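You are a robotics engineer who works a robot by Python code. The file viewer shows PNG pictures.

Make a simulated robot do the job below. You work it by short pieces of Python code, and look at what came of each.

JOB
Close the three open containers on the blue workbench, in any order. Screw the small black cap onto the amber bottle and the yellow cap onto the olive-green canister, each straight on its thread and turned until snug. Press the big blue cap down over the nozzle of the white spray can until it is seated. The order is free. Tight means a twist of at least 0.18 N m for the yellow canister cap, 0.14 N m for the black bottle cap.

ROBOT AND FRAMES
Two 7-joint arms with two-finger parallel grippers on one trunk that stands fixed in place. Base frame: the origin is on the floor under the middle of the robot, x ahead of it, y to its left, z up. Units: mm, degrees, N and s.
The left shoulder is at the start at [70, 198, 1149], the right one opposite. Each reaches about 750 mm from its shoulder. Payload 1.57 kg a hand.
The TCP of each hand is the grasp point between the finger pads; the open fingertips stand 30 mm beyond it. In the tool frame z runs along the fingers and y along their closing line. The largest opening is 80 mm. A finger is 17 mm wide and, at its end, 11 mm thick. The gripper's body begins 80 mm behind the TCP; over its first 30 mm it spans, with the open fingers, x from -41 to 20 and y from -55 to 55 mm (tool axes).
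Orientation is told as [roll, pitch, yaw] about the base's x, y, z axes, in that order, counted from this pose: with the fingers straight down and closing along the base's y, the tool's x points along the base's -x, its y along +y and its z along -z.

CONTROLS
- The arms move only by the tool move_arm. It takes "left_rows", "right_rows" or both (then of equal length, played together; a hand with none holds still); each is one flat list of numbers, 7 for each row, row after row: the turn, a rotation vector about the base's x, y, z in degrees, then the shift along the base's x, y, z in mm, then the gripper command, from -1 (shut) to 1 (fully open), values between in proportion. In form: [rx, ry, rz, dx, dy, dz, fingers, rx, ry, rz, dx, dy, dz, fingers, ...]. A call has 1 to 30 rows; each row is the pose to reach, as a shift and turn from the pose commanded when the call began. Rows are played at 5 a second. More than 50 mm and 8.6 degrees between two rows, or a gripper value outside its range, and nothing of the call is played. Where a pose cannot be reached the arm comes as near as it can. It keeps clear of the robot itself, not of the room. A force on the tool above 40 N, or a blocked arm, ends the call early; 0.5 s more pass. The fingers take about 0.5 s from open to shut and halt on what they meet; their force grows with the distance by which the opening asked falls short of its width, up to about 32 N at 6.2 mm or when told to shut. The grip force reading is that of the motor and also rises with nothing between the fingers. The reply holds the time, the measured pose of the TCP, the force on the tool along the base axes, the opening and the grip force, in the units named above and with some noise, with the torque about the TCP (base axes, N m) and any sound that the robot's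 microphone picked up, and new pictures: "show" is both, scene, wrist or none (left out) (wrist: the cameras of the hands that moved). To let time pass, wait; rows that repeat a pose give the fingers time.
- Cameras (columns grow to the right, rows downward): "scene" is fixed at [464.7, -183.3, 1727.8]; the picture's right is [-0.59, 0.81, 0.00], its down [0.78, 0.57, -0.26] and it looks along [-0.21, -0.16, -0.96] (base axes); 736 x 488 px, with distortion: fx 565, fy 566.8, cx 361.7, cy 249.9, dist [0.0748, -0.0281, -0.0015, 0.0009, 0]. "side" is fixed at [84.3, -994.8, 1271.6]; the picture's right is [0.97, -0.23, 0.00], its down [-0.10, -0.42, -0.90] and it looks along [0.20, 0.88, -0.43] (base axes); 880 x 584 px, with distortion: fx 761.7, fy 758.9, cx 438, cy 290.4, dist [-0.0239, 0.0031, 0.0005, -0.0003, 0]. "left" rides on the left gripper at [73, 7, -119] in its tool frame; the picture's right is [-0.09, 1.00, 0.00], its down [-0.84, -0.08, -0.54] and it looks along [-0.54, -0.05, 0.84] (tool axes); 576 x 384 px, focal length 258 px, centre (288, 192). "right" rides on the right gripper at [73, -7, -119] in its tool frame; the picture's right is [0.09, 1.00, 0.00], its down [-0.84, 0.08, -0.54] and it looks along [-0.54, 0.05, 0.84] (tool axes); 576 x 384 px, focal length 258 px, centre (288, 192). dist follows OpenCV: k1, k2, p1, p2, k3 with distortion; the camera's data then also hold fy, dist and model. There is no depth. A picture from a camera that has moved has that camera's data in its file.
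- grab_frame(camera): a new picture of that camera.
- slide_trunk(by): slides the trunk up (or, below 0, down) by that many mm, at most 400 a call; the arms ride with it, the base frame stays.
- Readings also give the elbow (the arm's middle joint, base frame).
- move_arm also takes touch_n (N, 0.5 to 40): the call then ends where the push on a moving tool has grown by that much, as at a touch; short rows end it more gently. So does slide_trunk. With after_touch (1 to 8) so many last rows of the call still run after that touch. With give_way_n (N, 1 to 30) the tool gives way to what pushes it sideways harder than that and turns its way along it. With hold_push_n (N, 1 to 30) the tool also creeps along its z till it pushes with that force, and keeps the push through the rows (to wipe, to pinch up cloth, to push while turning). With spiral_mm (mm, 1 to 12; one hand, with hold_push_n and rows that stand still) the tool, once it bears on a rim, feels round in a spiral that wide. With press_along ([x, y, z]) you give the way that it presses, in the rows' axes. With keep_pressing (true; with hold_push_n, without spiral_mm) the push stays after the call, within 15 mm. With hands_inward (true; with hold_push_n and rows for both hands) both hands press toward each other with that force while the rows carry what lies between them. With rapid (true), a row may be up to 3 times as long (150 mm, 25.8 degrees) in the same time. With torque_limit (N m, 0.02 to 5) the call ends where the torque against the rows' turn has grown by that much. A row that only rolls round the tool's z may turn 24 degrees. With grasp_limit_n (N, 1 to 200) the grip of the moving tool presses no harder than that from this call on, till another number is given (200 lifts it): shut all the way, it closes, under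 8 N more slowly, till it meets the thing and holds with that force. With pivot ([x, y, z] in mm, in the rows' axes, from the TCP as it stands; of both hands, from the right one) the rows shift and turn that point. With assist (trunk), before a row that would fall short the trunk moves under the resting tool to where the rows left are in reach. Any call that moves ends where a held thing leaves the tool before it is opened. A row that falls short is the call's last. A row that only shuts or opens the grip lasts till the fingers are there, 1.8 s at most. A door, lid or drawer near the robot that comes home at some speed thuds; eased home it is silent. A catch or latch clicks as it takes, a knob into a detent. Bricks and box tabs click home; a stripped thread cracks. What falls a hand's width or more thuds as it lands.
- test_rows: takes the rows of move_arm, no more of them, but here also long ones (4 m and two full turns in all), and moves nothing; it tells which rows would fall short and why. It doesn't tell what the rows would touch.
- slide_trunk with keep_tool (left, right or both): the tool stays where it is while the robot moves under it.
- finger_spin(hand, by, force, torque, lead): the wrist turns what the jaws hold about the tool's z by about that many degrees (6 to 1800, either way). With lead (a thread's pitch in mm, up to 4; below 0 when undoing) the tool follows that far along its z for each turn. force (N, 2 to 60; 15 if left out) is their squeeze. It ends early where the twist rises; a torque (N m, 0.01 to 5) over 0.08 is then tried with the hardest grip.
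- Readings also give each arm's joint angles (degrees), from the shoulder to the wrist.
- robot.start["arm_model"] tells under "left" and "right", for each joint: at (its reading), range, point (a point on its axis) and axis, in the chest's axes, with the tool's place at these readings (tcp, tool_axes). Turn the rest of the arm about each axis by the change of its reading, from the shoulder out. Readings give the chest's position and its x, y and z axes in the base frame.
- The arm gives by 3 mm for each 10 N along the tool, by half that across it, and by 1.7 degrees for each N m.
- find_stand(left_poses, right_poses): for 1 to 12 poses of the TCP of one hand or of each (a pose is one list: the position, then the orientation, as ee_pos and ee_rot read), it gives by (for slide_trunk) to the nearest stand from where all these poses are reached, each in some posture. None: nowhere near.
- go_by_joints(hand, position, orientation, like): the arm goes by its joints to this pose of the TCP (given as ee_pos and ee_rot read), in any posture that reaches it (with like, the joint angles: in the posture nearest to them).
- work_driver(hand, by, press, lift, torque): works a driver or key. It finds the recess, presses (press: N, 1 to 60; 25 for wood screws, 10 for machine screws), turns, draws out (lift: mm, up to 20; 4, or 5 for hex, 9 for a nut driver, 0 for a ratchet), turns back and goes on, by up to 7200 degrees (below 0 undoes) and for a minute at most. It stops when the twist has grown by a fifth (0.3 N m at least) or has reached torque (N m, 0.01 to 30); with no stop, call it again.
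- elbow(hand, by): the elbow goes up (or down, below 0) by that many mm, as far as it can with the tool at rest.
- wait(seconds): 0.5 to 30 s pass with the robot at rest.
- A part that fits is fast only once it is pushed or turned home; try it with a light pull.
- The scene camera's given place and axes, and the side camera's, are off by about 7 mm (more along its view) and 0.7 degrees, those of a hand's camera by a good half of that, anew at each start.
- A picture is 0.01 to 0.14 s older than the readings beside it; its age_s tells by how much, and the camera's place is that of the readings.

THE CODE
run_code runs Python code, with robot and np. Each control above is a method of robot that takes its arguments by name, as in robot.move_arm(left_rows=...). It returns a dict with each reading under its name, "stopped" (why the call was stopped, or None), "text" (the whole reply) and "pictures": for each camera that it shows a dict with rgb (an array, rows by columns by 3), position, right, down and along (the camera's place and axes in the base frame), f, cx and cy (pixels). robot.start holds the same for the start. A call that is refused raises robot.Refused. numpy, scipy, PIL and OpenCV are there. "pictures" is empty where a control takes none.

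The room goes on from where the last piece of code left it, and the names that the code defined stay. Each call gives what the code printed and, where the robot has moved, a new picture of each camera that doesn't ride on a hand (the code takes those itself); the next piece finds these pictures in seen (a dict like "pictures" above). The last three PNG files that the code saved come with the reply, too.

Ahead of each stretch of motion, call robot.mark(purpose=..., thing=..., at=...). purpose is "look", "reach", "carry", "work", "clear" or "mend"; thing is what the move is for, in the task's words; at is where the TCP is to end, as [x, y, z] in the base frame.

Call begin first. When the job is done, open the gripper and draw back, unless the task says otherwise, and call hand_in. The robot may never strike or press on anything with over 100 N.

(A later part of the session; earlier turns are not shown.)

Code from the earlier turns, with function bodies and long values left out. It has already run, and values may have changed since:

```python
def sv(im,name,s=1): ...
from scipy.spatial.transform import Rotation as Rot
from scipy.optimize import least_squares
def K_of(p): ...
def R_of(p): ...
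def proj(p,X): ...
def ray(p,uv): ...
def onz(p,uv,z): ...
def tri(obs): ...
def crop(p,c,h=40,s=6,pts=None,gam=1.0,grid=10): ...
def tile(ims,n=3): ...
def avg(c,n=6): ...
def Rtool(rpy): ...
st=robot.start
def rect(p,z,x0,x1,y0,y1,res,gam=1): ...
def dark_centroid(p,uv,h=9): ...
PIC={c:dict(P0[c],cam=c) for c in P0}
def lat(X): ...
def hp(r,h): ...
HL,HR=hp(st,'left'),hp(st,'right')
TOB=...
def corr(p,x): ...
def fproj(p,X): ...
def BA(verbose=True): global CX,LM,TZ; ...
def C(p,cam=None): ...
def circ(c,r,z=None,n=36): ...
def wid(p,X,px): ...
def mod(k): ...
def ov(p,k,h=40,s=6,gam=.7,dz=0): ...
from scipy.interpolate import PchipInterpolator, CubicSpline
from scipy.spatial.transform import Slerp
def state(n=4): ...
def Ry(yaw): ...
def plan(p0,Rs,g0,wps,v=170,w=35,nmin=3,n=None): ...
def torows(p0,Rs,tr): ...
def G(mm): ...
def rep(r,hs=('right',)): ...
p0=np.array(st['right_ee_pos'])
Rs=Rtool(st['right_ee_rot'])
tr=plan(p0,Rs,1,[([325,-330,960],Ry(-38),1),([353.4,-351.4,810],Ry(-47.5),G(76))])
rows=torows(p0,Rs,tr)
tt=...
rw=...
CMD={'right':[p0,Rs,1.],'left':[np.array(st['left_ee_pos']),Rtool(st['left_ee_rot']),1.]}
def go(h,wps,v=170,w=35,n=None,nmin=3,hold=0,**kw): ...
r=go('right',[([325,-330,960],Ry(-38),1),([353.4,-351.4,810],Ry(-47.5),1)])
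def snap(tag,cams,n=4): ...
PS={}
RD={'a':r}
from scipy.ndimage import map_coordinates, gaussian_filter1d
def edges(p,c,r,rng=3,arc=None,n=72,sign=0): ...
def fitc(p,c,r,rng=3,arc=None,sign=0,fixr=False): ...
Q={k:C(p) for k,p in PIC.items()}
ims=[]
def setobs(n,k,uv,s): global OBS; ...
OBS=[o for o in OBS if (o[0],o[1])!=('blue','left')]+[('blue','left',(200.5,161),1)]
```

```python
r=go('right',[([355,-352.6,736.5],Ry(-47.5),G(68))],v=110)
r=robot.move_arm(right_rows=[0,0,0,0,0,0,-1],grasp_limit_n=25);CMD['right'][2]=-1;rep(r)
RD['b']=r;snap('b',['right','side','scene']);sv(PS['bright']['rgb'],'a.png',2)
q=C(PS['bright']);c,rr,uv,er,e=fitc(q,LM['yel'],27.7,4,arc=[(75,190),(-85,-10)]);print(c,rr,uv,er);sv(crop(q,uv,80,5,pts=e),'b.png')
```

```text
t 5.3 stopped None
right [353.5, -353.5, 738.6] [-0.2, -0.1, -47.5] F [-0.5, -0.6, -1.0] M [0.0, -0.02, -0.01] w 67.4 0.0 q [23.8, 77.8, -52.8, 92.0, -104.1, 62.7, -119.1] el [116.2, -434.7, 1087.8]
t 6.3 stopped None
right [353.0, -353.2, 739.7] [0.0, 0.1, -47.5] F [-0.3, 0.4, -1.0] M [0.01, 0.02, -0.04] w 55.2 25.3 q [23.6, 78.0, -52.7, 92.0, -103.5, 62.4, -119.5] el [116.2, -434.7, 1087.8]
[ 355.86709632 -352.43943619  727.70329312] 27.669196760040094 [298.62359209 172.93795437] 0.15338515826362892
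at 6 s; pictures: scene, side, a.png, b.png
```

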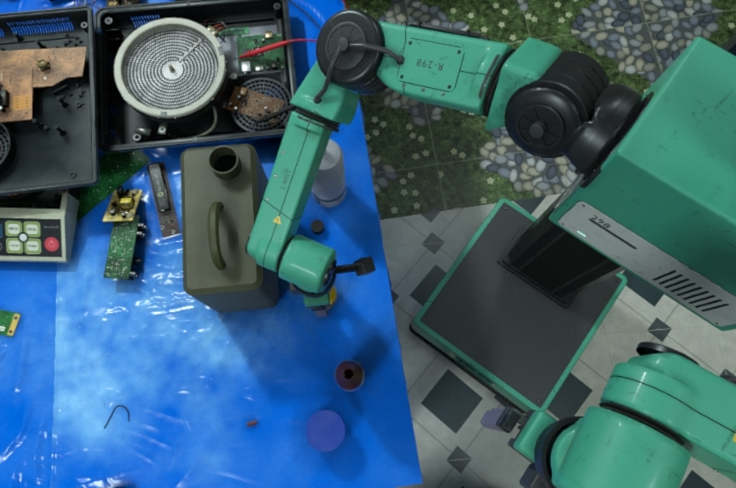

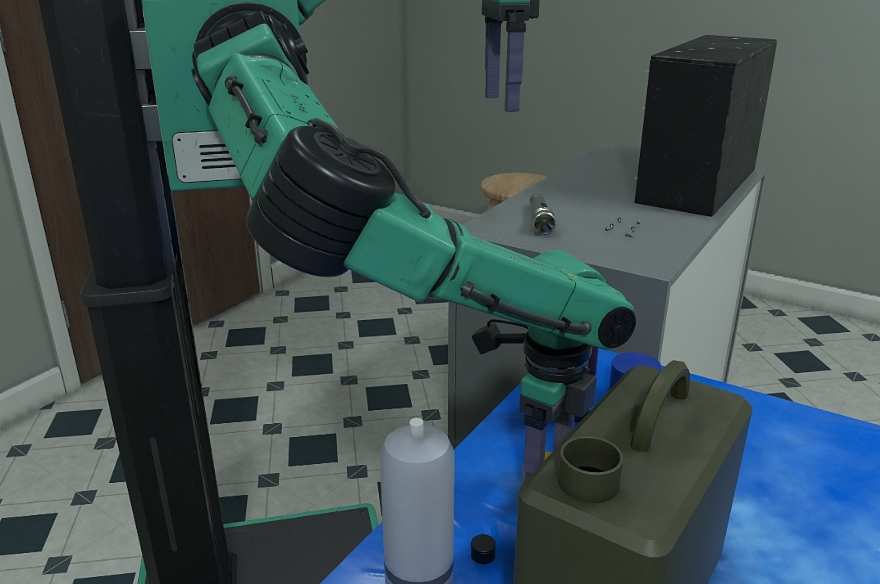

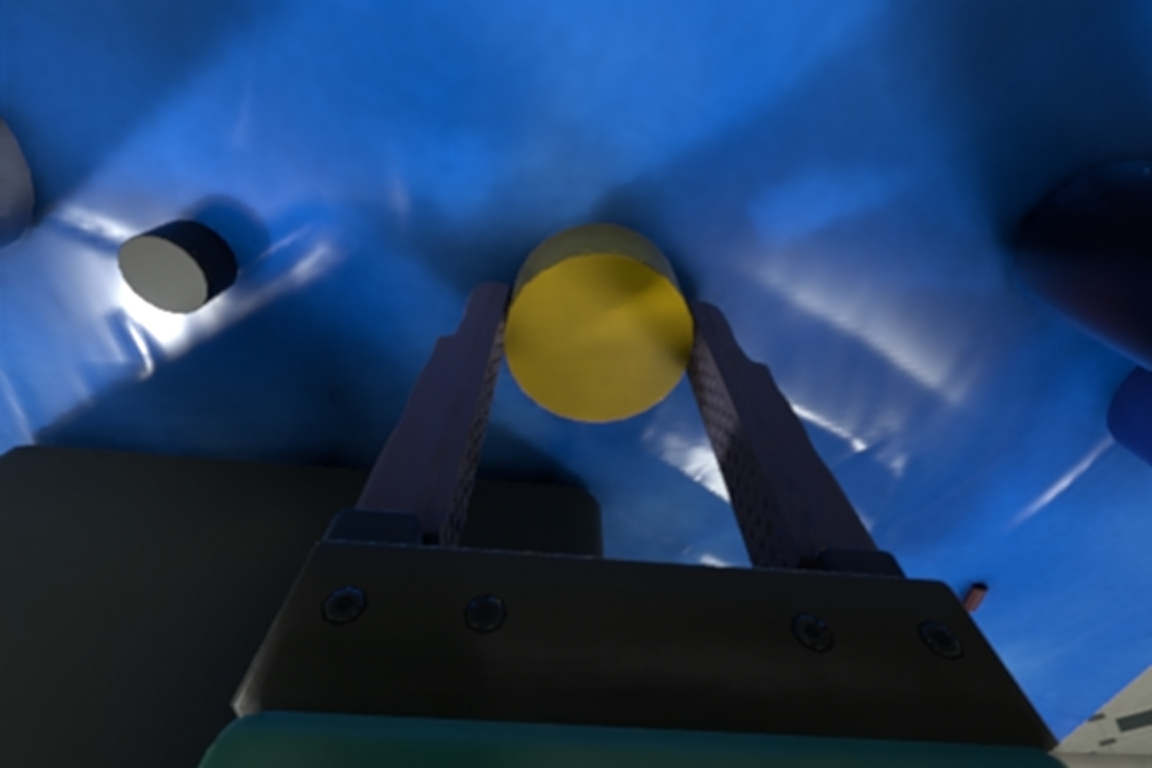

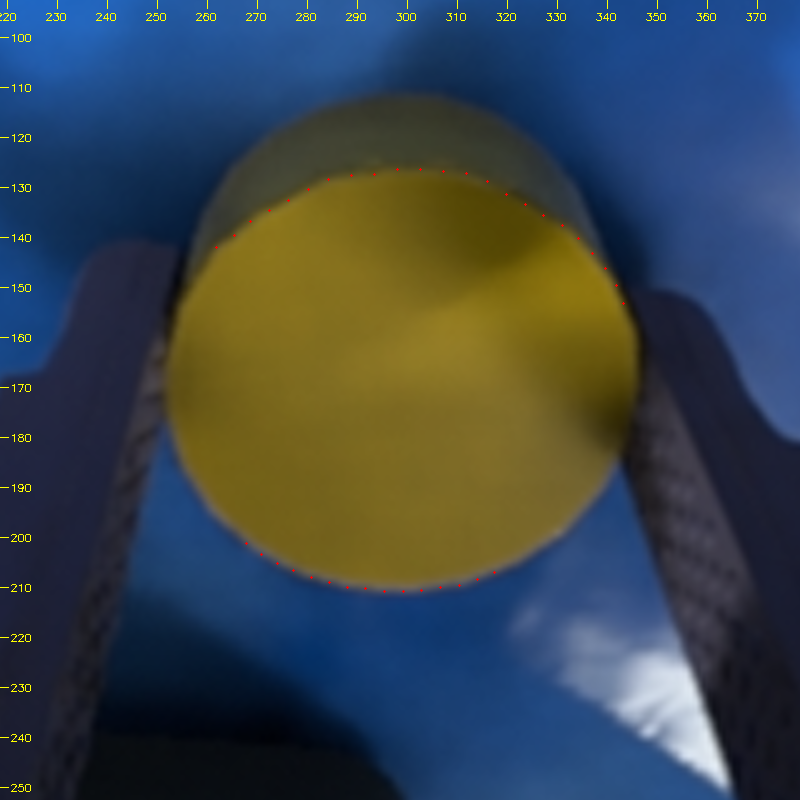

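```python
for nm,p,r_ in [('0',PIC['right'],st),('a',PS['aright'],RD['a']),('b',PS['bright'],RD['b'])]:
    t,R=hp(r_,'right');print(nm,(R.T@(p['position']-t)).round(2),(R_of(p)@R).round(4).tolist())
t,R=HL;p=PIC['left'];print((R.T@(p['position']-t)).round(2),(R_of(p)@R).round(4).tolist())
for i in range(4):
    p=robot.grab_frame(camera='right')['pictures']['right'];print(p['position'],p['along'])
print(RD['b']['text'])
q=C(PS['bright']);print(fitc(q,LM['black'],12.3,3)[:4]);print(fproj(q,LM['red']))
sv(tile([crop(q,(487,299),20,12),crop(q,(250,150),20,12,gam=.5),crop(q,(345,160),20,12,gam=.5)]),'a.png')
```

```text
0 [  74.01   -7.07 -120.1 ] [[0.0895, 0.996, -0.0007], [-0.8366, 0.0748, -0.5427], [-0.5405, 0.0492, 0.8399]]
a [  73.68   -4.85 -120.77] [[0.0902, 0.9959, 0.0022], [-0.8365, 0.0769, -0.5425], [-0.5405, 0.0471, 0.84]]
b [  73.25   -4.82 -119.97] [[0.0919, 0.9958, 0.0001], [-0.8366, 0.0773, -0.5423], [-0.54, 0.0498, 0.8402]]
[  74.52    7.89 -119.35] [[-0.0914, 0.9958, -0.0018], [-0.8371, -0.0778, -0.5415], [-0.5394, -0.048, 0.8407]]
[ 300.1 -302.6  859.8] [ 0.4005 -0.3634 -0.8411]
[ 300.1 -302.6  859.8] [ 0.4005 -0.3634 -0.8411]
[ 300.1 -302.6  859.8] [ 0.4005 -0.3634 -0.8411]
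[ 300.1 -302.6  859.8] [ 0.4005 -0.3634 -0.8411]
clock: 6.3
left_ee_pos: [390.3, -15.2, 1093.7]
left_ee_rot: [0.0, 0.2, 0.0]
left_ft_force: [0.5, 0.2, 0.3]
left_mean force: [0.17, 0.03, 0.09]
left_moment: [-0.02, -0.02, 0.01]
left_gripper_width: 80.1
left_gripper_force: 0.1
left_joint angles: [123.7, 20.3, -92.7, 103.7, 122.8, -91.5, 83.2]
left_elbow: [274.6, 257.0, 1284.8]
right_ee_pos: [353.0, -353.2, 739.7]
right_ee_rot: [0.0, 0.1, -47.5]
right_ft_force: [-0.3, 0.4, -1.0]
right_mean force: [0.24, 0.04, 0.44]
right_moment: [0.01, 0.02, -0.04]
right_gripper_width: 55.2
right_gripper_force: 25.3
right_joint angles: [23.6, 78.0, -52.7, 92.0, -103.5, 62.4, -119.5]
right_elbow: [116.2, -434.7, 1087.8]
right joints allow a turn about the tool's z of: [290.0, -50.0]
trunk travel left (down, up): [-723.0, 217.0]
chest position: [1.6, -0.7, 1147.9]
chest axes: [[1.0, 0.0, -0.0022], [0.0, 1.0, 0.0013], [0.0022, -0.0013, 1.0]]
(array([ 257.33032165, -437.39876735,  714.49933806]), np.float64(12.215958106776814), array([ 81.17946673, 137.52922101]), np.float64(0.16718972898528536))
[[485.96542294 298.19172204]]
at 6 s; pictures: a.png
```

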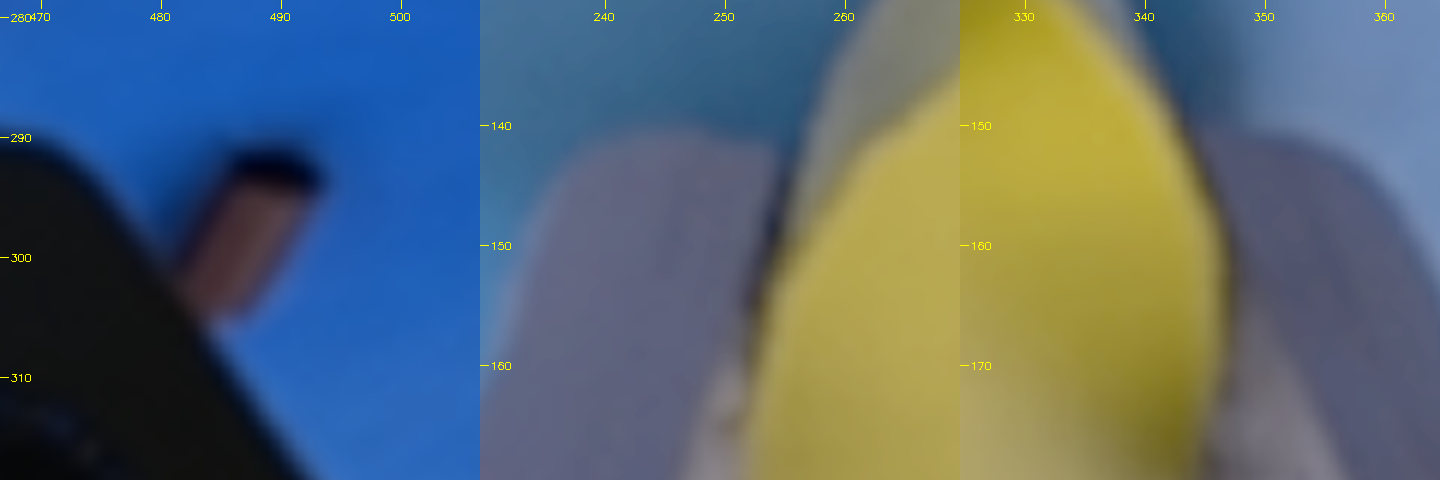

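```python
CT={'right':(np.array([73.3,-7,-119.3]),R_of(dict(right=[.0907,.9959,0],down=[-.8366,.0762,-.5424],along=[-.5402,.0492,.8401]))),
    'left':(np.array([73.3,7,-119.3]),R_of(dict(right=[-.0907,.9959,0],down=[-.8366,-.0762,-.5424],along=[-.5402,-.0492,.8401])))}
def tp(p):
    o,Rc=CT[p['cam']];R=R_of(p).T@Rc;return p['position']-R@o,R
HL2,HR2=tp(PIC['left']),tp(PIC['right'])
TOB=[(k,(HL2 if H is HL else HR2),a,uv,s) for k,H,a,uv,s in TOB]
PIC['bright']=PS['bright'];setobs('black','bright',(81.18,137.53),.3);setobs('red','bright',(487.2,298.4),.7)
BA(False);t,R=tp(PS['bright']);c=fitc(C(PS['bright']),LM['yel'],27.7,4,arc=[(75,190),(-85,-10)])[0];print(t,c,R.T@(c-t),LM['neck'],CX)
robot.mark(purpose='carry',thing='yellow cap',at=[298,-567.5,950])
r=go('right',[([348,-354,900],Ry(-47.5),-1),([328,-410,1000],Ry(-47.5),-1),([306,-515,1018],Ry(-47.5),-1),([298,-567.5,995],Ry(-47.5),-1)],v=200)
RD['c']=r;snap('c',['right','side','scene']);sv(PS['cright']['rgb'],'a.png',2);print(tp(PS['cright'])[0])
sv(tile([crop(PS['cside'],(595,420),80,5,gam=.7),crop(PS['cscene'],(222,150),40,10,gam=.7)],2),'b.png')
```

```text
[ 354.68091502 -351.68408906  740.35940424] [ 355.52057903 -352.17367618  727.59809932] [-0.95299816  0.28822643 12.75948096] [ 298.33845947 -567.44427106  913.61200336] {'scene': array([ 0.36754524,  0.14047922,  0.30349936,  4.83245881, -1.21456568,
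        7.93425854]), 'side': array([0.06168791, 0.39456605, 0.28746333, 0.37490672, 0.36468427,
       1.27552619]), 'left': array([ 0.74484869, -0.01155006,  0.59442832, -0.75752201, -2.52976542,
       -3.98599725]), 'right': array([ 0.18778605, -0.07833187,  0.42544971, -5.81945121,  1.78102382,
       -0.13080982])}
t 9.4 stopped None
right [296.8, -566.5, 997.6] [0.0, 0.1, -47.5] F [0.4, -1.2, 1.2] M [0.0, -0.01, 0.01] w 55.2 25.2 q [41.5, 111.4, -51.0, 73.8, -72.7, 87.4, -164.7] el [37.9, -439.8, 1214.1]
[ 296.87372516 -565.1333259   997.69427571]
at 9 s; pictures: scene, side, a.png, b.png
```

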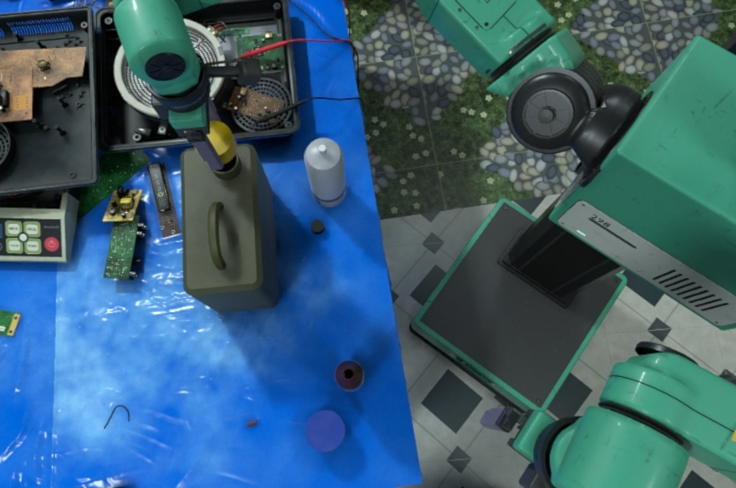

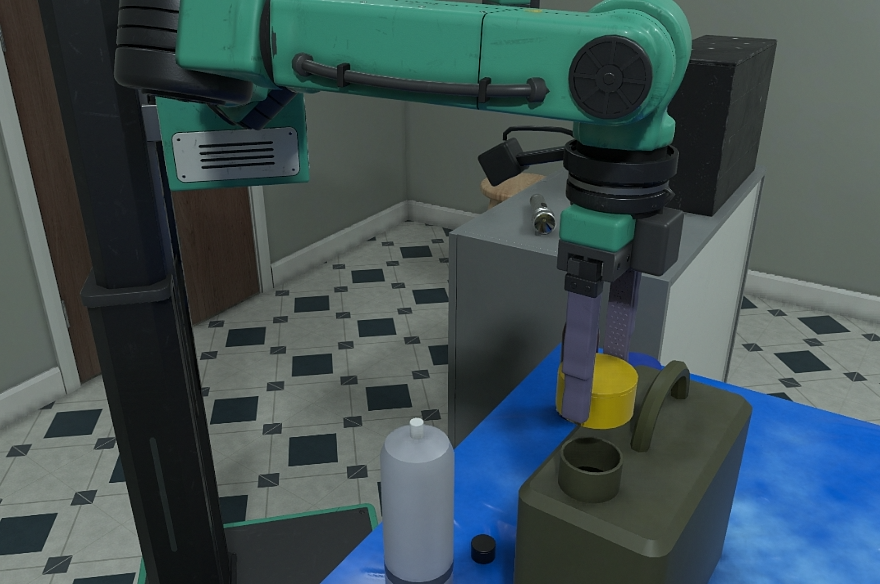

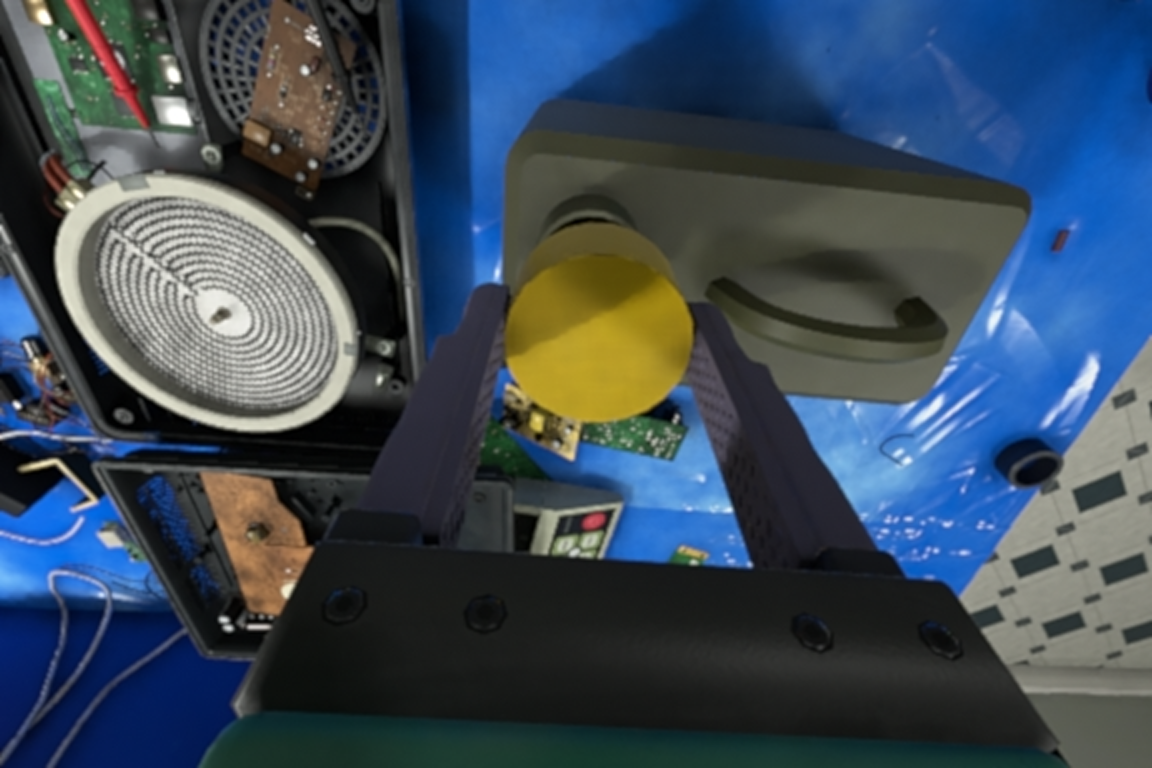

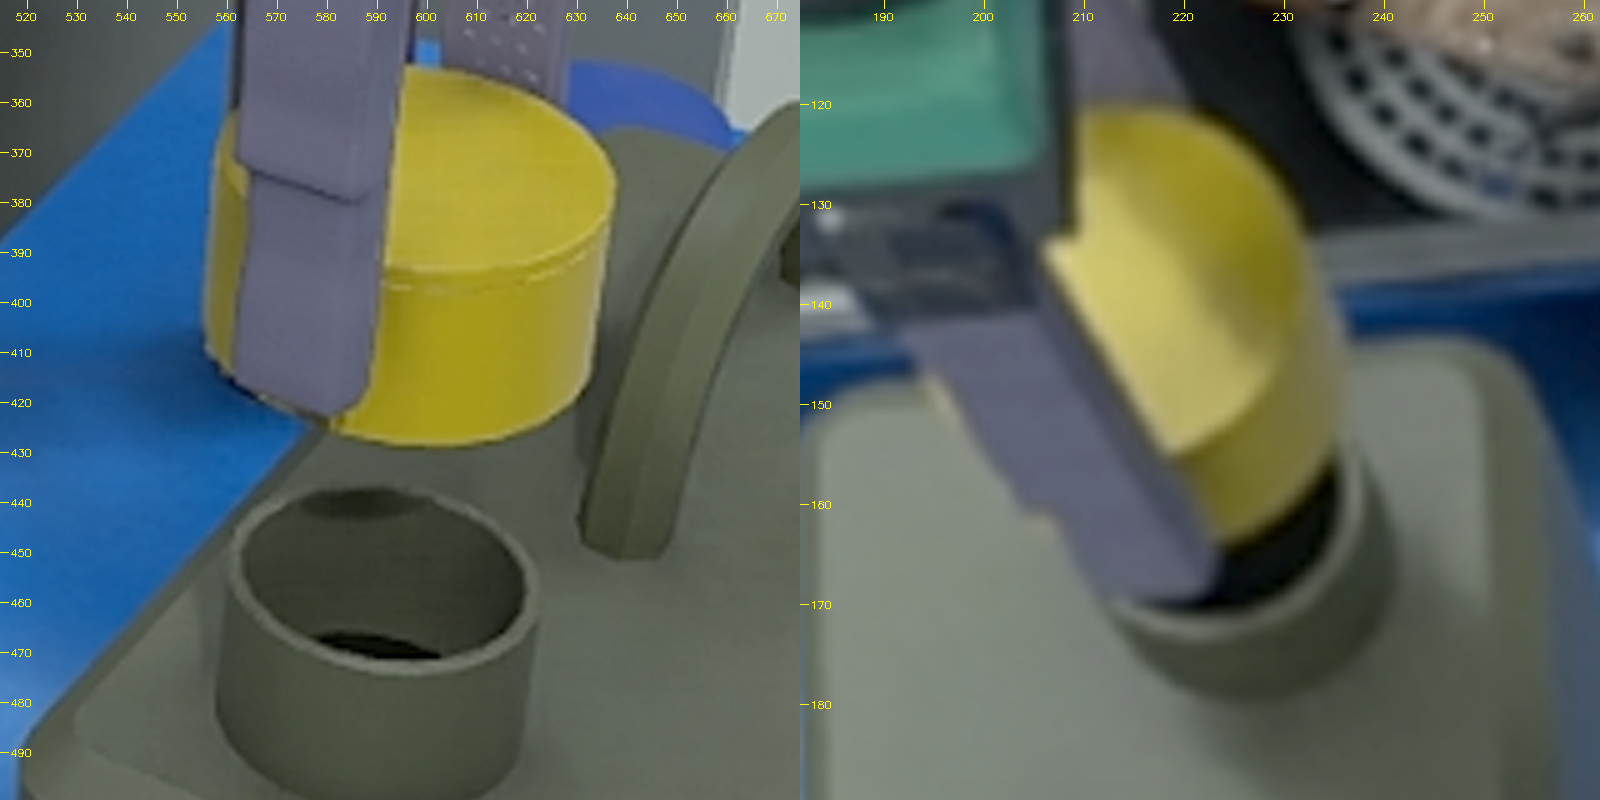

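```python
def edges(p,c,r,rng=3,arc=None,n=72,sign=0):
    a=np.linspace(0,2*np.pi,n,endpoint=False) if arc is None else np.radians(np.concatenate([np.arange(x,y,360/n) for x,y in arc]))
    ring=lambda a:np.stack([c[0]+r*np.cos(a),c[1]+r*np.sin(a),np.full(len(a),c[2])],1)
    uv=fproj(p,ring(a));t=fproj(p,ring(a+.01))-uv;t/=np.linalg.norm(t,axis=1)[:,None];nn=np.stack([t[:,1],-t[:,0]],1)
    nn*=np.sign(((uv-fproj(p,np.array(c)))*nn).sum(1))[:,None]
    ss=np.arange(-rng-2,rng+2.01,.1);pts=uv[:,None]+ss[None,:,None]*nn[:,None]
    v=np.stack([map_coordinates(p['rgb'][...,k].astype(float),[pts[...,1],pts[...,0]],order=3,mode='nearest') for k in range(3)],-1)
    dv=gaussian_filter1d(v,4,axis=1,order=1);W=np.array([.3,.59,.11]);dl=dv@W
    if sign=='ridge': g=gaussian_filter1d(v@W,4,axis=1)-gaussian_filter1d(v@W,12,axis=1)
    elif sign=='col': g=np.linalg.norm(dv,axis=2)
    else: g=(np.abs(dl)+.15*np.linalg.norm(dv,axis=2)) if sign==0 else sign*dl
    g[:,:20]=-99;g[:,-20:]=-99;i=g.argmax(1)
    return a,pts[np.arange(len(a)),i],nn
for k in('cright','cside','cscene'):PIC[k]=PS[k]
Q={k:C(p) for k,p in PIC.items()};ims=[]
t,R=tp(PS['cright']);yc=t+R@np.array([-.95,.29,12.76]);print('pred',yc)
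def meas(n,k,X,r_,arc=None,sign=0,rng=2,fixr=False,s=.3,h=48,sc=5,store=True):
    q=C(PIC[k]);c,rr,uv,er,e=fitc(q,X,r_,rng,arc,sign,fixr);print(n,k,c.round(1),round(rr,2),uv.round(1),round(er,2))
    if store:setobs(n,k,uv,s)
    ims.append(crop(q,uv,h,sc,pts=e,gam=.7));return c,rr
meas('yc','cright',yc,27.7,[(75,190),(-85,-10)])
meas('yc','cside',yc,27.7,[(-10,65),(125,150)],rng=2,fixr=True)
meas('yc','cscene',yc,27.7,[(50,95),(150,225)],rng=1.5,fixr=True,s=.5)
_,rn=meas('neck','side',LM['neck'],22,sign='ridge')
meas('neck','scene',LM['neck'],rn,[(0,150)],sign='ridge',rng=1.2,fixr=True,s=.4)
meas('neck','cright',LM['neck'],rn,[(80,188)],sign='ridge',rng=2.5,fixr=True,s=.4)
sv(tile(ims),'a.png');BA()
sv(tile([crop(Q['cright'],(530,120),20,12,pts=fproj(C(PIC['cright']),LM['red'])),crop(Q['cright'],(450,225),20,12,pts=fproj(C(PIC['cright']),[LM['w1'],LM['w2']]))],2),'b.png')
```

```text
pred [ 297.71416323 -565.6010246   984.93186521]
yc cright [ 297.7 -565.8  984.9] 27.69 [298.4 173.1] 0.2
yc cside [ 298.4 -562.8  984.9] 27.7 [597.4 371.6] 0.09
yc cscene [ 296.9 -566.   984.9] 27.7 [212.2 138. ] 0.06
neck side [ 299.2 -565.6  913.6] 21.94 [591.1 454.2] 0.15
neck scene [ 298.3 -568.1  913.6] 21.94 [222.6 159. ] 0.02
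neck cright [ 298.7 -567.5  913.6] 21.94 [294.7 133.4] 0.24
scene [ 0.36  0.14  0.29  4.9  -1.05  8.48]
side [0.06 0.4  0.29 0.38 0.55 0.88]
left [ 0.74  0.    0.6  -0.72 -2.52 -3.96]
right [ 0.18 -0.06  0.44 -5.72  1.84 -0.31]
[404.2 -97.2 225.1 -15.2   7.8  30.  699.2] cost 26.153094624072672
black [ 256.3 -437.6  714.4] [0.6 0.8 1. ]
blue [ 530.3 -204.5  752.3] [0.9 0.8 1.6]
bot [ 438.8 -222.3  858.6] [0.7 0.7 1.1]
cab1 [396.1 308.1 757. ] [1.2 2.3 2. ]
cab2 [408.  295.5 757.4] [1.2 2.2 2. ]
neck [ 298.4 -567.3  914.7] [0.6 0.6 1.1]
noz [ 184.4 -465.1  891.6] [0.6 0.7 1. ]
red [ 599.1 -313.3  702.1] [1.1 0.9 1.3]
tc [501.7 -24.4 699.3] [1.2 1.1 1.7]
w1 [ 752.2 -509.7  700. ] [1.5 1.5 1.7]
w2 [ 719.6 -484.8  699.9] [1.4 1.4 1.7]
yc [ 297.2 -565.3  986.3] [0.6 0.6 1. ]
yel [ 354.9 -352.1  727.8] [0.7 0.7 1.6]
[('left', array([ 2.1,  0. ,  1.7, -0.2, -0.8, -1. ])), ('right', array([ 0.5, -0.2,  1.3, -1.9,  0.6, -0.1])), (('neck', 'right'), array([-0.2,  1.9])), (('tip', 'side'), array([-0.3, -2.6]))]
at 9 s; pictures: a.png, b.png
```

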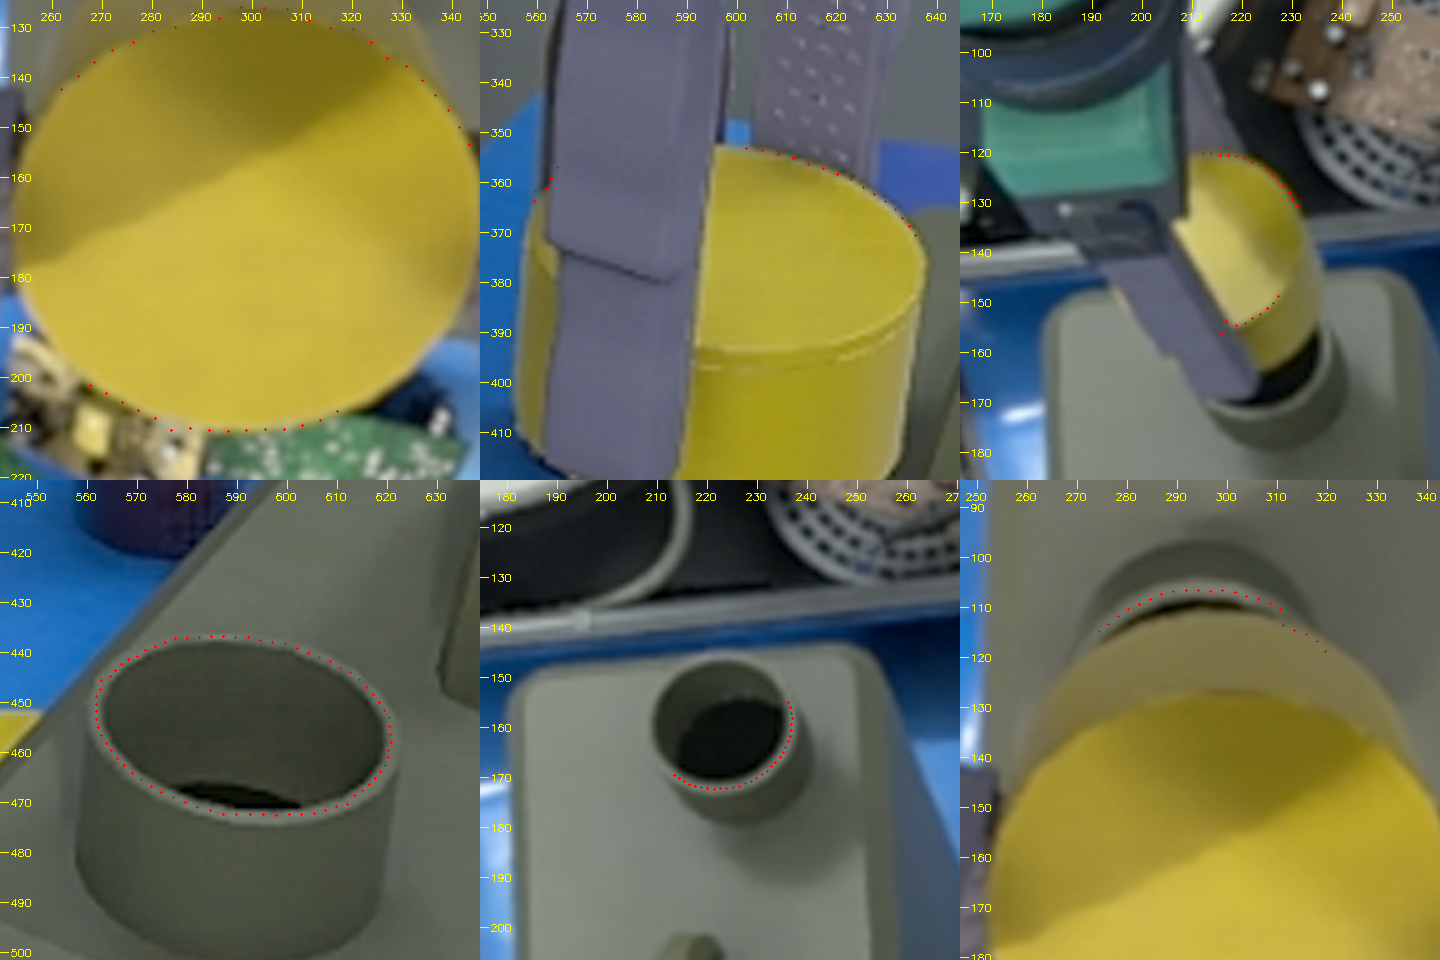

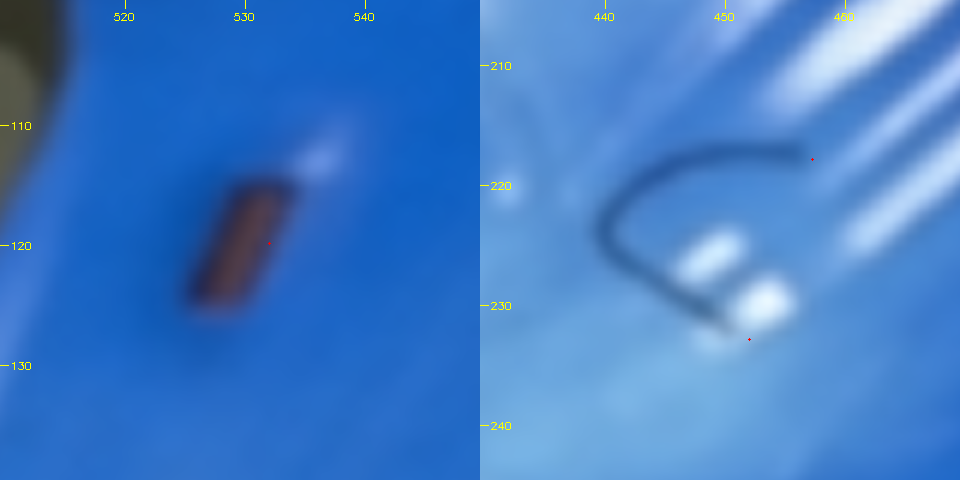

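```python
setobs('red','cright',(529.5,120.2),.6);setobs('w2','cright',(456.8,217.3),.6);setobs('w1','cright',(451,232.3),.7)
def rel(h,d,dyaw=0,g=None,**kw):
    p,R,g0=CMD[h];return go(h,[(p+np.array(d,float),Rot.from_euler('z',dyaw,degrees=True).as_matrix()@R,g0 if g is None else g)],**kw)
def tnow(h='right'): return tp(dict(robot.grab_frame(camera=h)['pictures'][h],cam=h))
r=rel('right',[1.1,-1.9,-38],v=90);t1=tnow()[0];print(t1)
tgt=tp(PS['cright'])[0][:2]+[1.1,-1.9];dxy=tgt-t1[:2];print(dxy)
if np.linalg.norm(dxy)<2:
    p,R,g=CMD['right']
    r=go('right',[(p+[dxy[0],dxy[1],-4],R,g),(p+[dxy[0],dxy[1],-32],R,g)],v=16,touch_n=4);print(r['text']);print(tnow()[0])
snap('d',['right','side']);sv(tile([crop(PS['dside'],(595,450),80,5,gam=.7),crop(PS['dright'],(298,160),80,5,gam=.7)],2),'b.png')
```

```text
t 10.8 stopped None
right [295.8, -569.6, 959.2] [0.0, 0.1, -47.5] F [-0.3, -0.9, -0.7] M [0.01, 0.06, 0.0] w 55.2 25.3 q [41.2, 109.8, -57.0, 74.0, -71.8, 81.0, -165.1] el [40.7, -438.8, 1208.5]
[ 298.23043677 -568.35511752  958.69831229]
[-0.25671161  1.32179162]
t 13.7 stopped stopped in row 12 (right hand): the force on the tool changed by as much as was asked; the commanded pose now lies on the row's line, as far along as the tool got
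right [297.1, -569.3, 933.4] [-0.2, 0.0, -47.4] F [-0.5, 0.5, 0.3] M [0.0, 0.02, 0.0] w 55.2 25.0 q [40.7, 108.7, -60.5, 74.6, -71.3, 76.7, -164.9] el [40.5, -439.8, 1200.3]
clock: 13.7
left_ee_pos: [390.5, -15.5, 1093.2]
left_ee_rot: [0.0, 0.2, 0.0]
left_ft_force: [0.6, -0.1, 0.5]
left_moment: [0.02, -0.02, 0.04]
left_gripper_width: 80.1
left_gripper_force: 0.1
left_joint angles: [123.5, 20.3, -92.8, 103.7, 122.6, -91.4, 83.1]
left_elbow: [274.6, 257.0, 1284.8]
right_ee_pos: [297.1, -569.3, 933.4]
right_ee_rot: [-0.2, 0.0, -47.4]
right_ft_force: [-0.5, 0.5, 0.3]
right_moment: [0.0, 0.02, 0.0]
right_gripper_width: 55.2
right_gripper_force: 25.0
right_joint angles: [40.7, 108.7, -60.5, 74.6, -71.3, 76.7, -164.9]
right_elbow: [40.5, -439.8, 1200.3]
right joints allow a turn about the tool's z of: [360.0, 0.0]
trunk travel left (down, up): [-723.0, 217.0]
chest position: [0.8, -1.5, 1148.8]
chest axes: [[1.0, 0.0, -0.0016], [0.0, 1.0, 0.0016], [0.0016, -0.0016, 1.0]]
stopped in row 12 (right hand): the force on the tool changed by as much as was asked; the commanded pose now lies on the row's line, as far along as the tool got
[ 298.46475505 -566.84781026  932.4979256 ]
at 14 s; pictures: scene, side, b.png
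```

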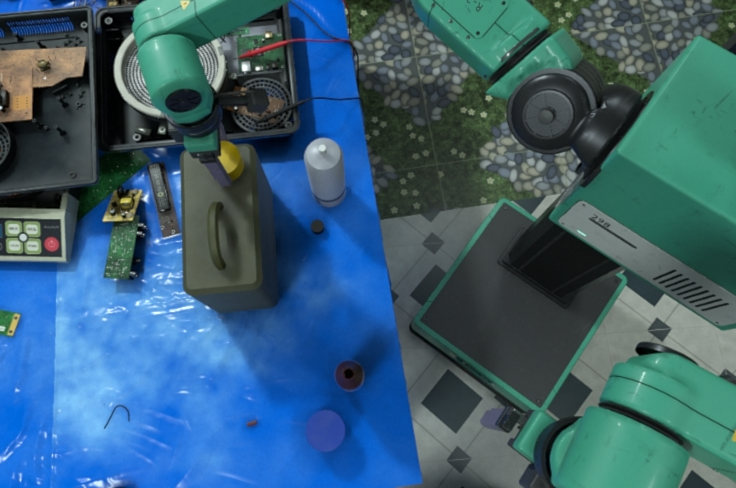

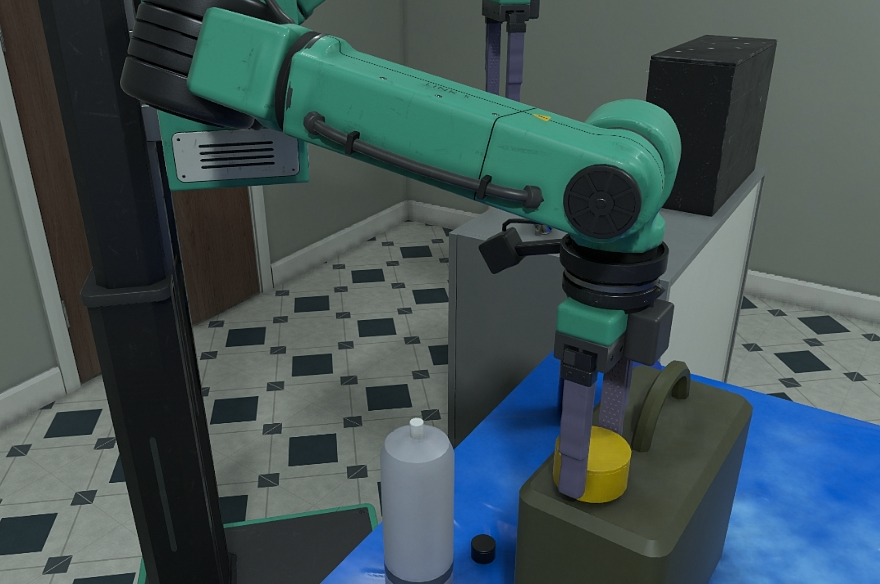

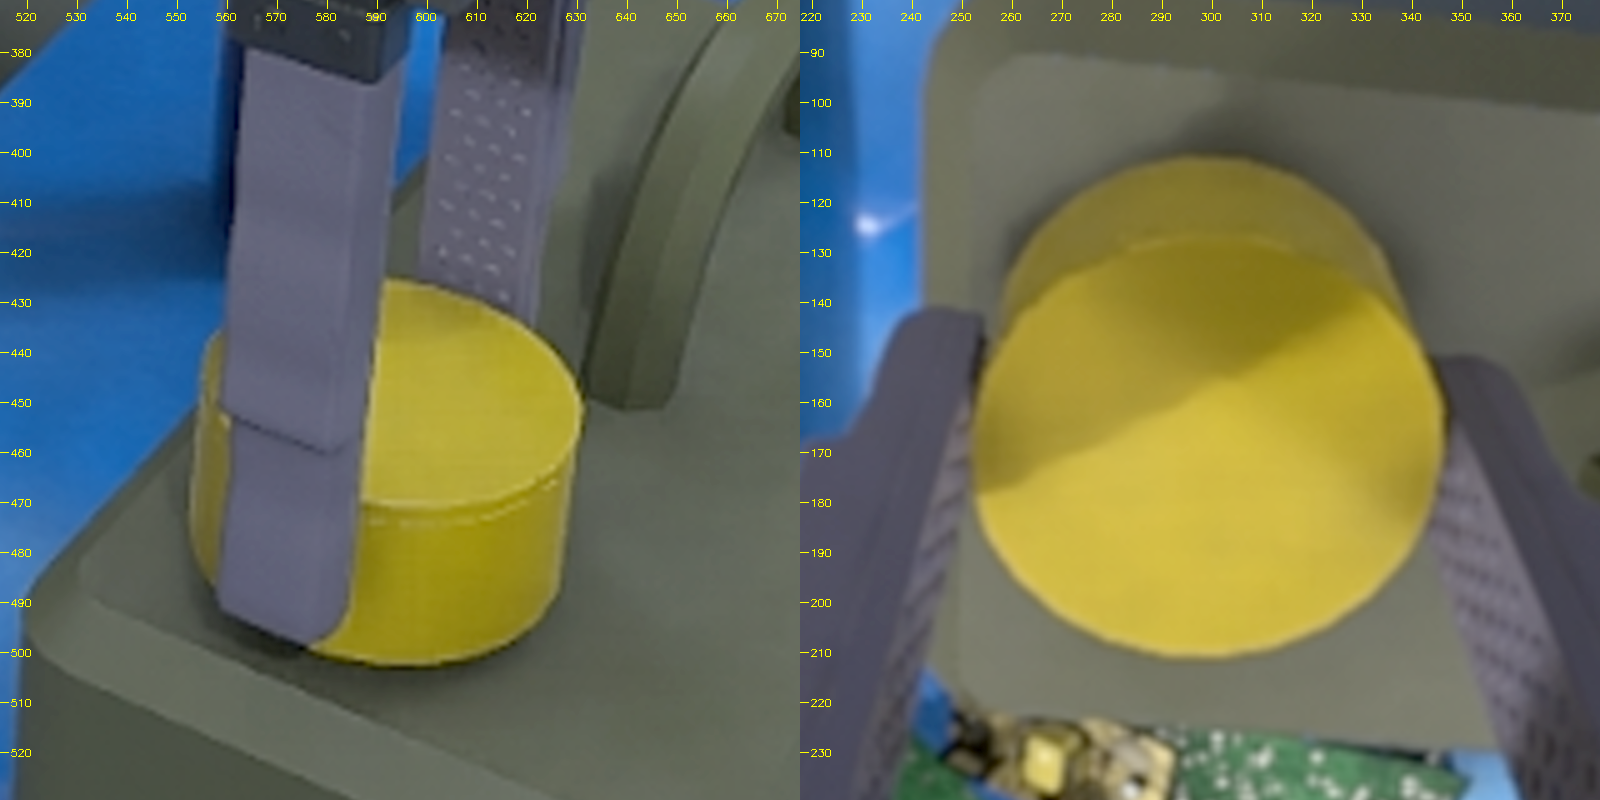

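```python
def screw(h,steps,push=6,tl=.2,g=-1):
    z=tnow(h)[1][:,2];rows=[]
    for a in np.cumsum(steps): rows+=[round(float(x),3) for x in z*a]+[0,0,0,g]
    kw={'hold_push_n':push} if push else {}
    r=robot.move_arm(**{h+'_rows':rows},torque_limit=tl,**kw);rep(r,(h,))
    print([l for l in r['text'].split('\n') if not l.startswith(('left_','right_','chest','trunk','clock'))]);print(tnow(h)[0]);return r
robot.mark(purpose='work',thing='yellow cap',at=[298,-567.5,930])
r=screw('right',[8,14]+[18]*11+[14,10]+[6]*14,push=8,tl=.2)
snap('e',['right','side']);sv(tile([crop(PS['eside'],(595,450),80,5,gam=.7),crop(PS['eright'],(298,160),80,5,gam=.7)],2),'b.png')
```

```text
t 17.9 stopped stopped in row 19 (right hand): the torque grew by the amount asked; the commanded pose is now the measured one
right [297.8, -569.0, 931.1] [-0.1, 0.2, 54.9] F [0.8, -0.1, 1.9] M [-0.02, 0.02, -0.13] w 55.2 25.6 q [12.4, 117.7, -51.9, 76.3, -51.0, 64.6, 86.6] el [66.0, -429.9, 1249.6]
["right joints allow a turn about the tool's z of: [120.0, -260.0]", 'stopped in row 19 (right hand): the torque grew by the amount asked; the commanded pose is now the measured one']
[ 298.08121683 -568.27649808  931.04246627]
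at 18 s; pictures: scene, side, b.png
```

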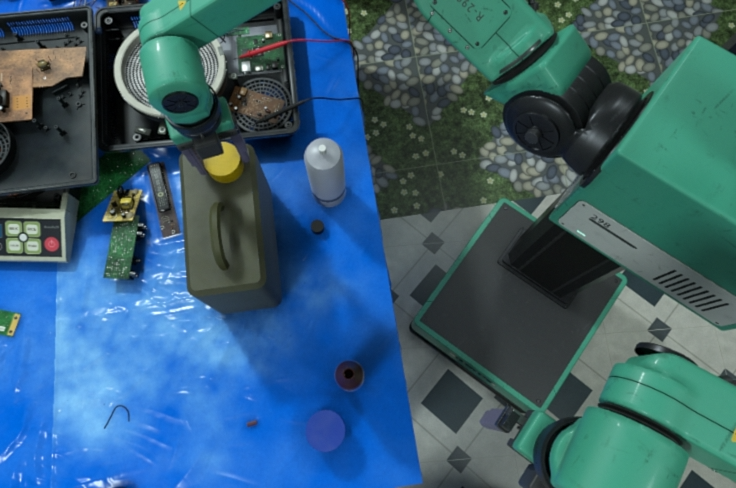

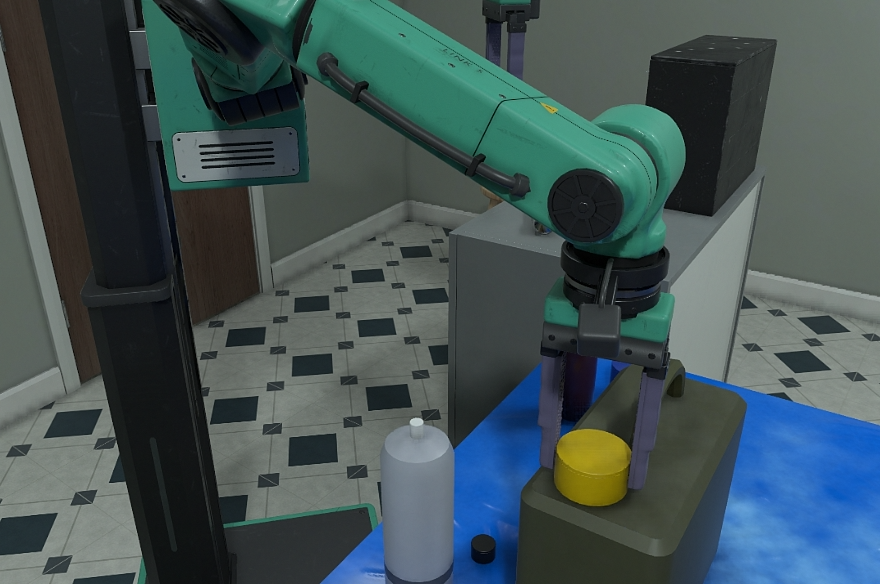

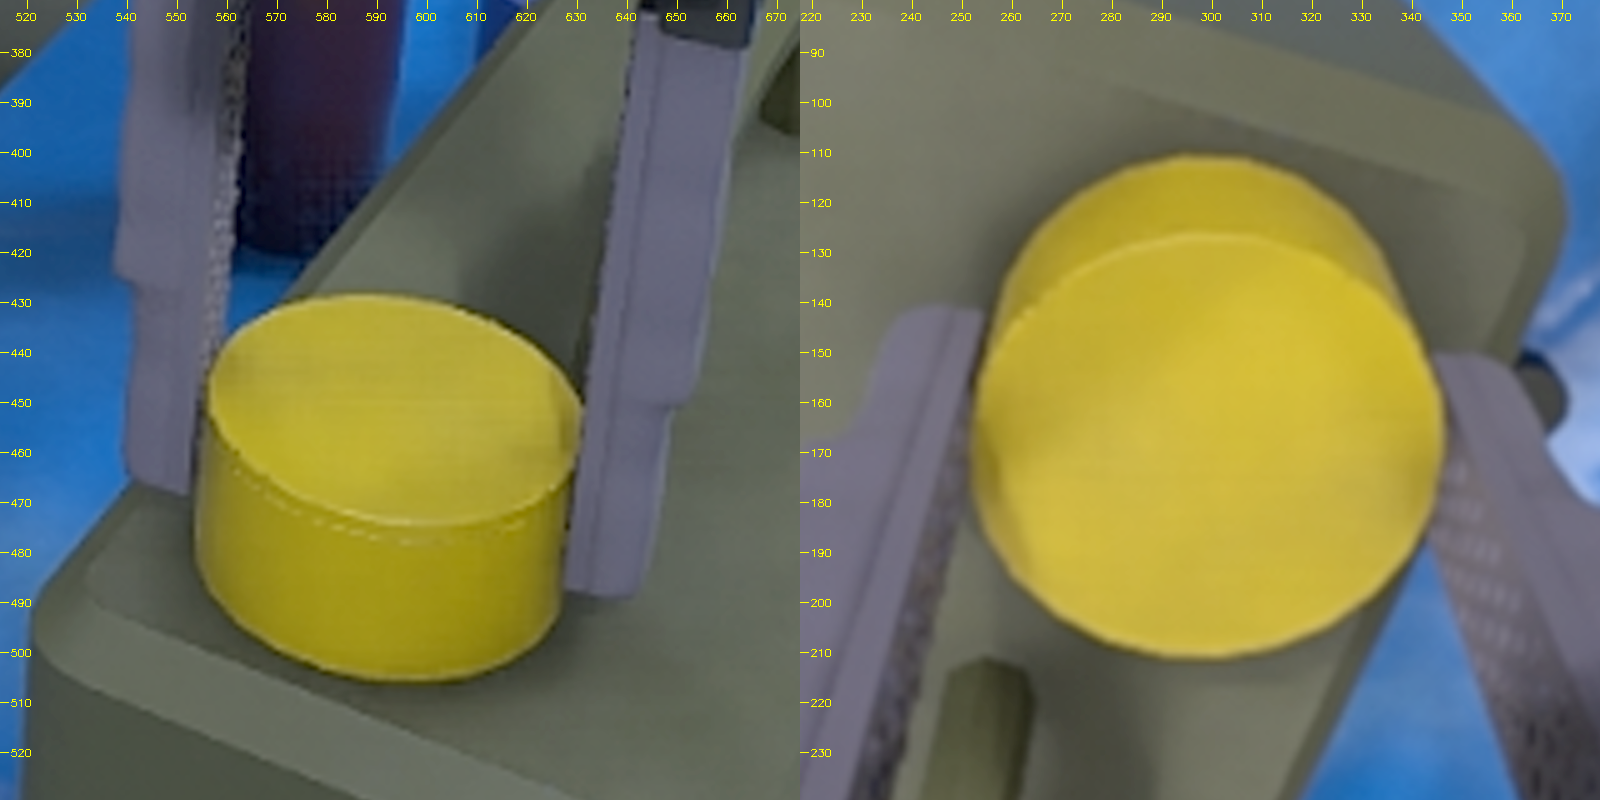

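```python
def ease(h,steps,push=10,tl=.6,g=-1):
    z=tnow(h)[1][:,2];rows=[]
    for a in np.cumsum(steps): rows+=[round(float(x),3) for x in z*a]+[0,0,0,g]
    kw={'hold_push_n':push,'keep_pressing':True} if push else {}
    r=robot.move_arm(**{h+'_rows':rows},torque_limit=tl,**kw);rep(r,(h,))
    print([l for l in r['text'].split('\n') if not l.startswith(('left_','right_','chest','trunk','clock')) or 'mean' in l]);print(tnow(h)[0]);return r
r=ease('right',[0,0,0,.5,1,1,1,1,.5,0,0],push=12)
snap('f',['right','side']);sv(tile([crop(PS['fside'],(595,450),80,5,gam=.7),crop(PS['fright'],(298,160),80,5,gam=.7)],2),'b.png')
```

```text
t 21.3 stopped None
right [297.6, -568.9, 931.0] [0.0, 0.2, 50.6] F [1.2, -2.8, 12.1] M [0.16, 0.19, 0.29] w 55.2 25.2 q [11.2, 117.6, -51.3, 75.8, -50.5, 64.6, 90.5] el [67.4, -432.5, 1247.3]
['left_mean force: [-0.04, 0.27, -0.18]', 'right_mean force: [0.57, -1.45, 11.66]', "right joints allow a turn about the tool's z of: [120.0, -270.0]"]
[ 297.09428049 -568.11523485  929.75335259]
at 21 s; pictures: scene, side, b.png
```

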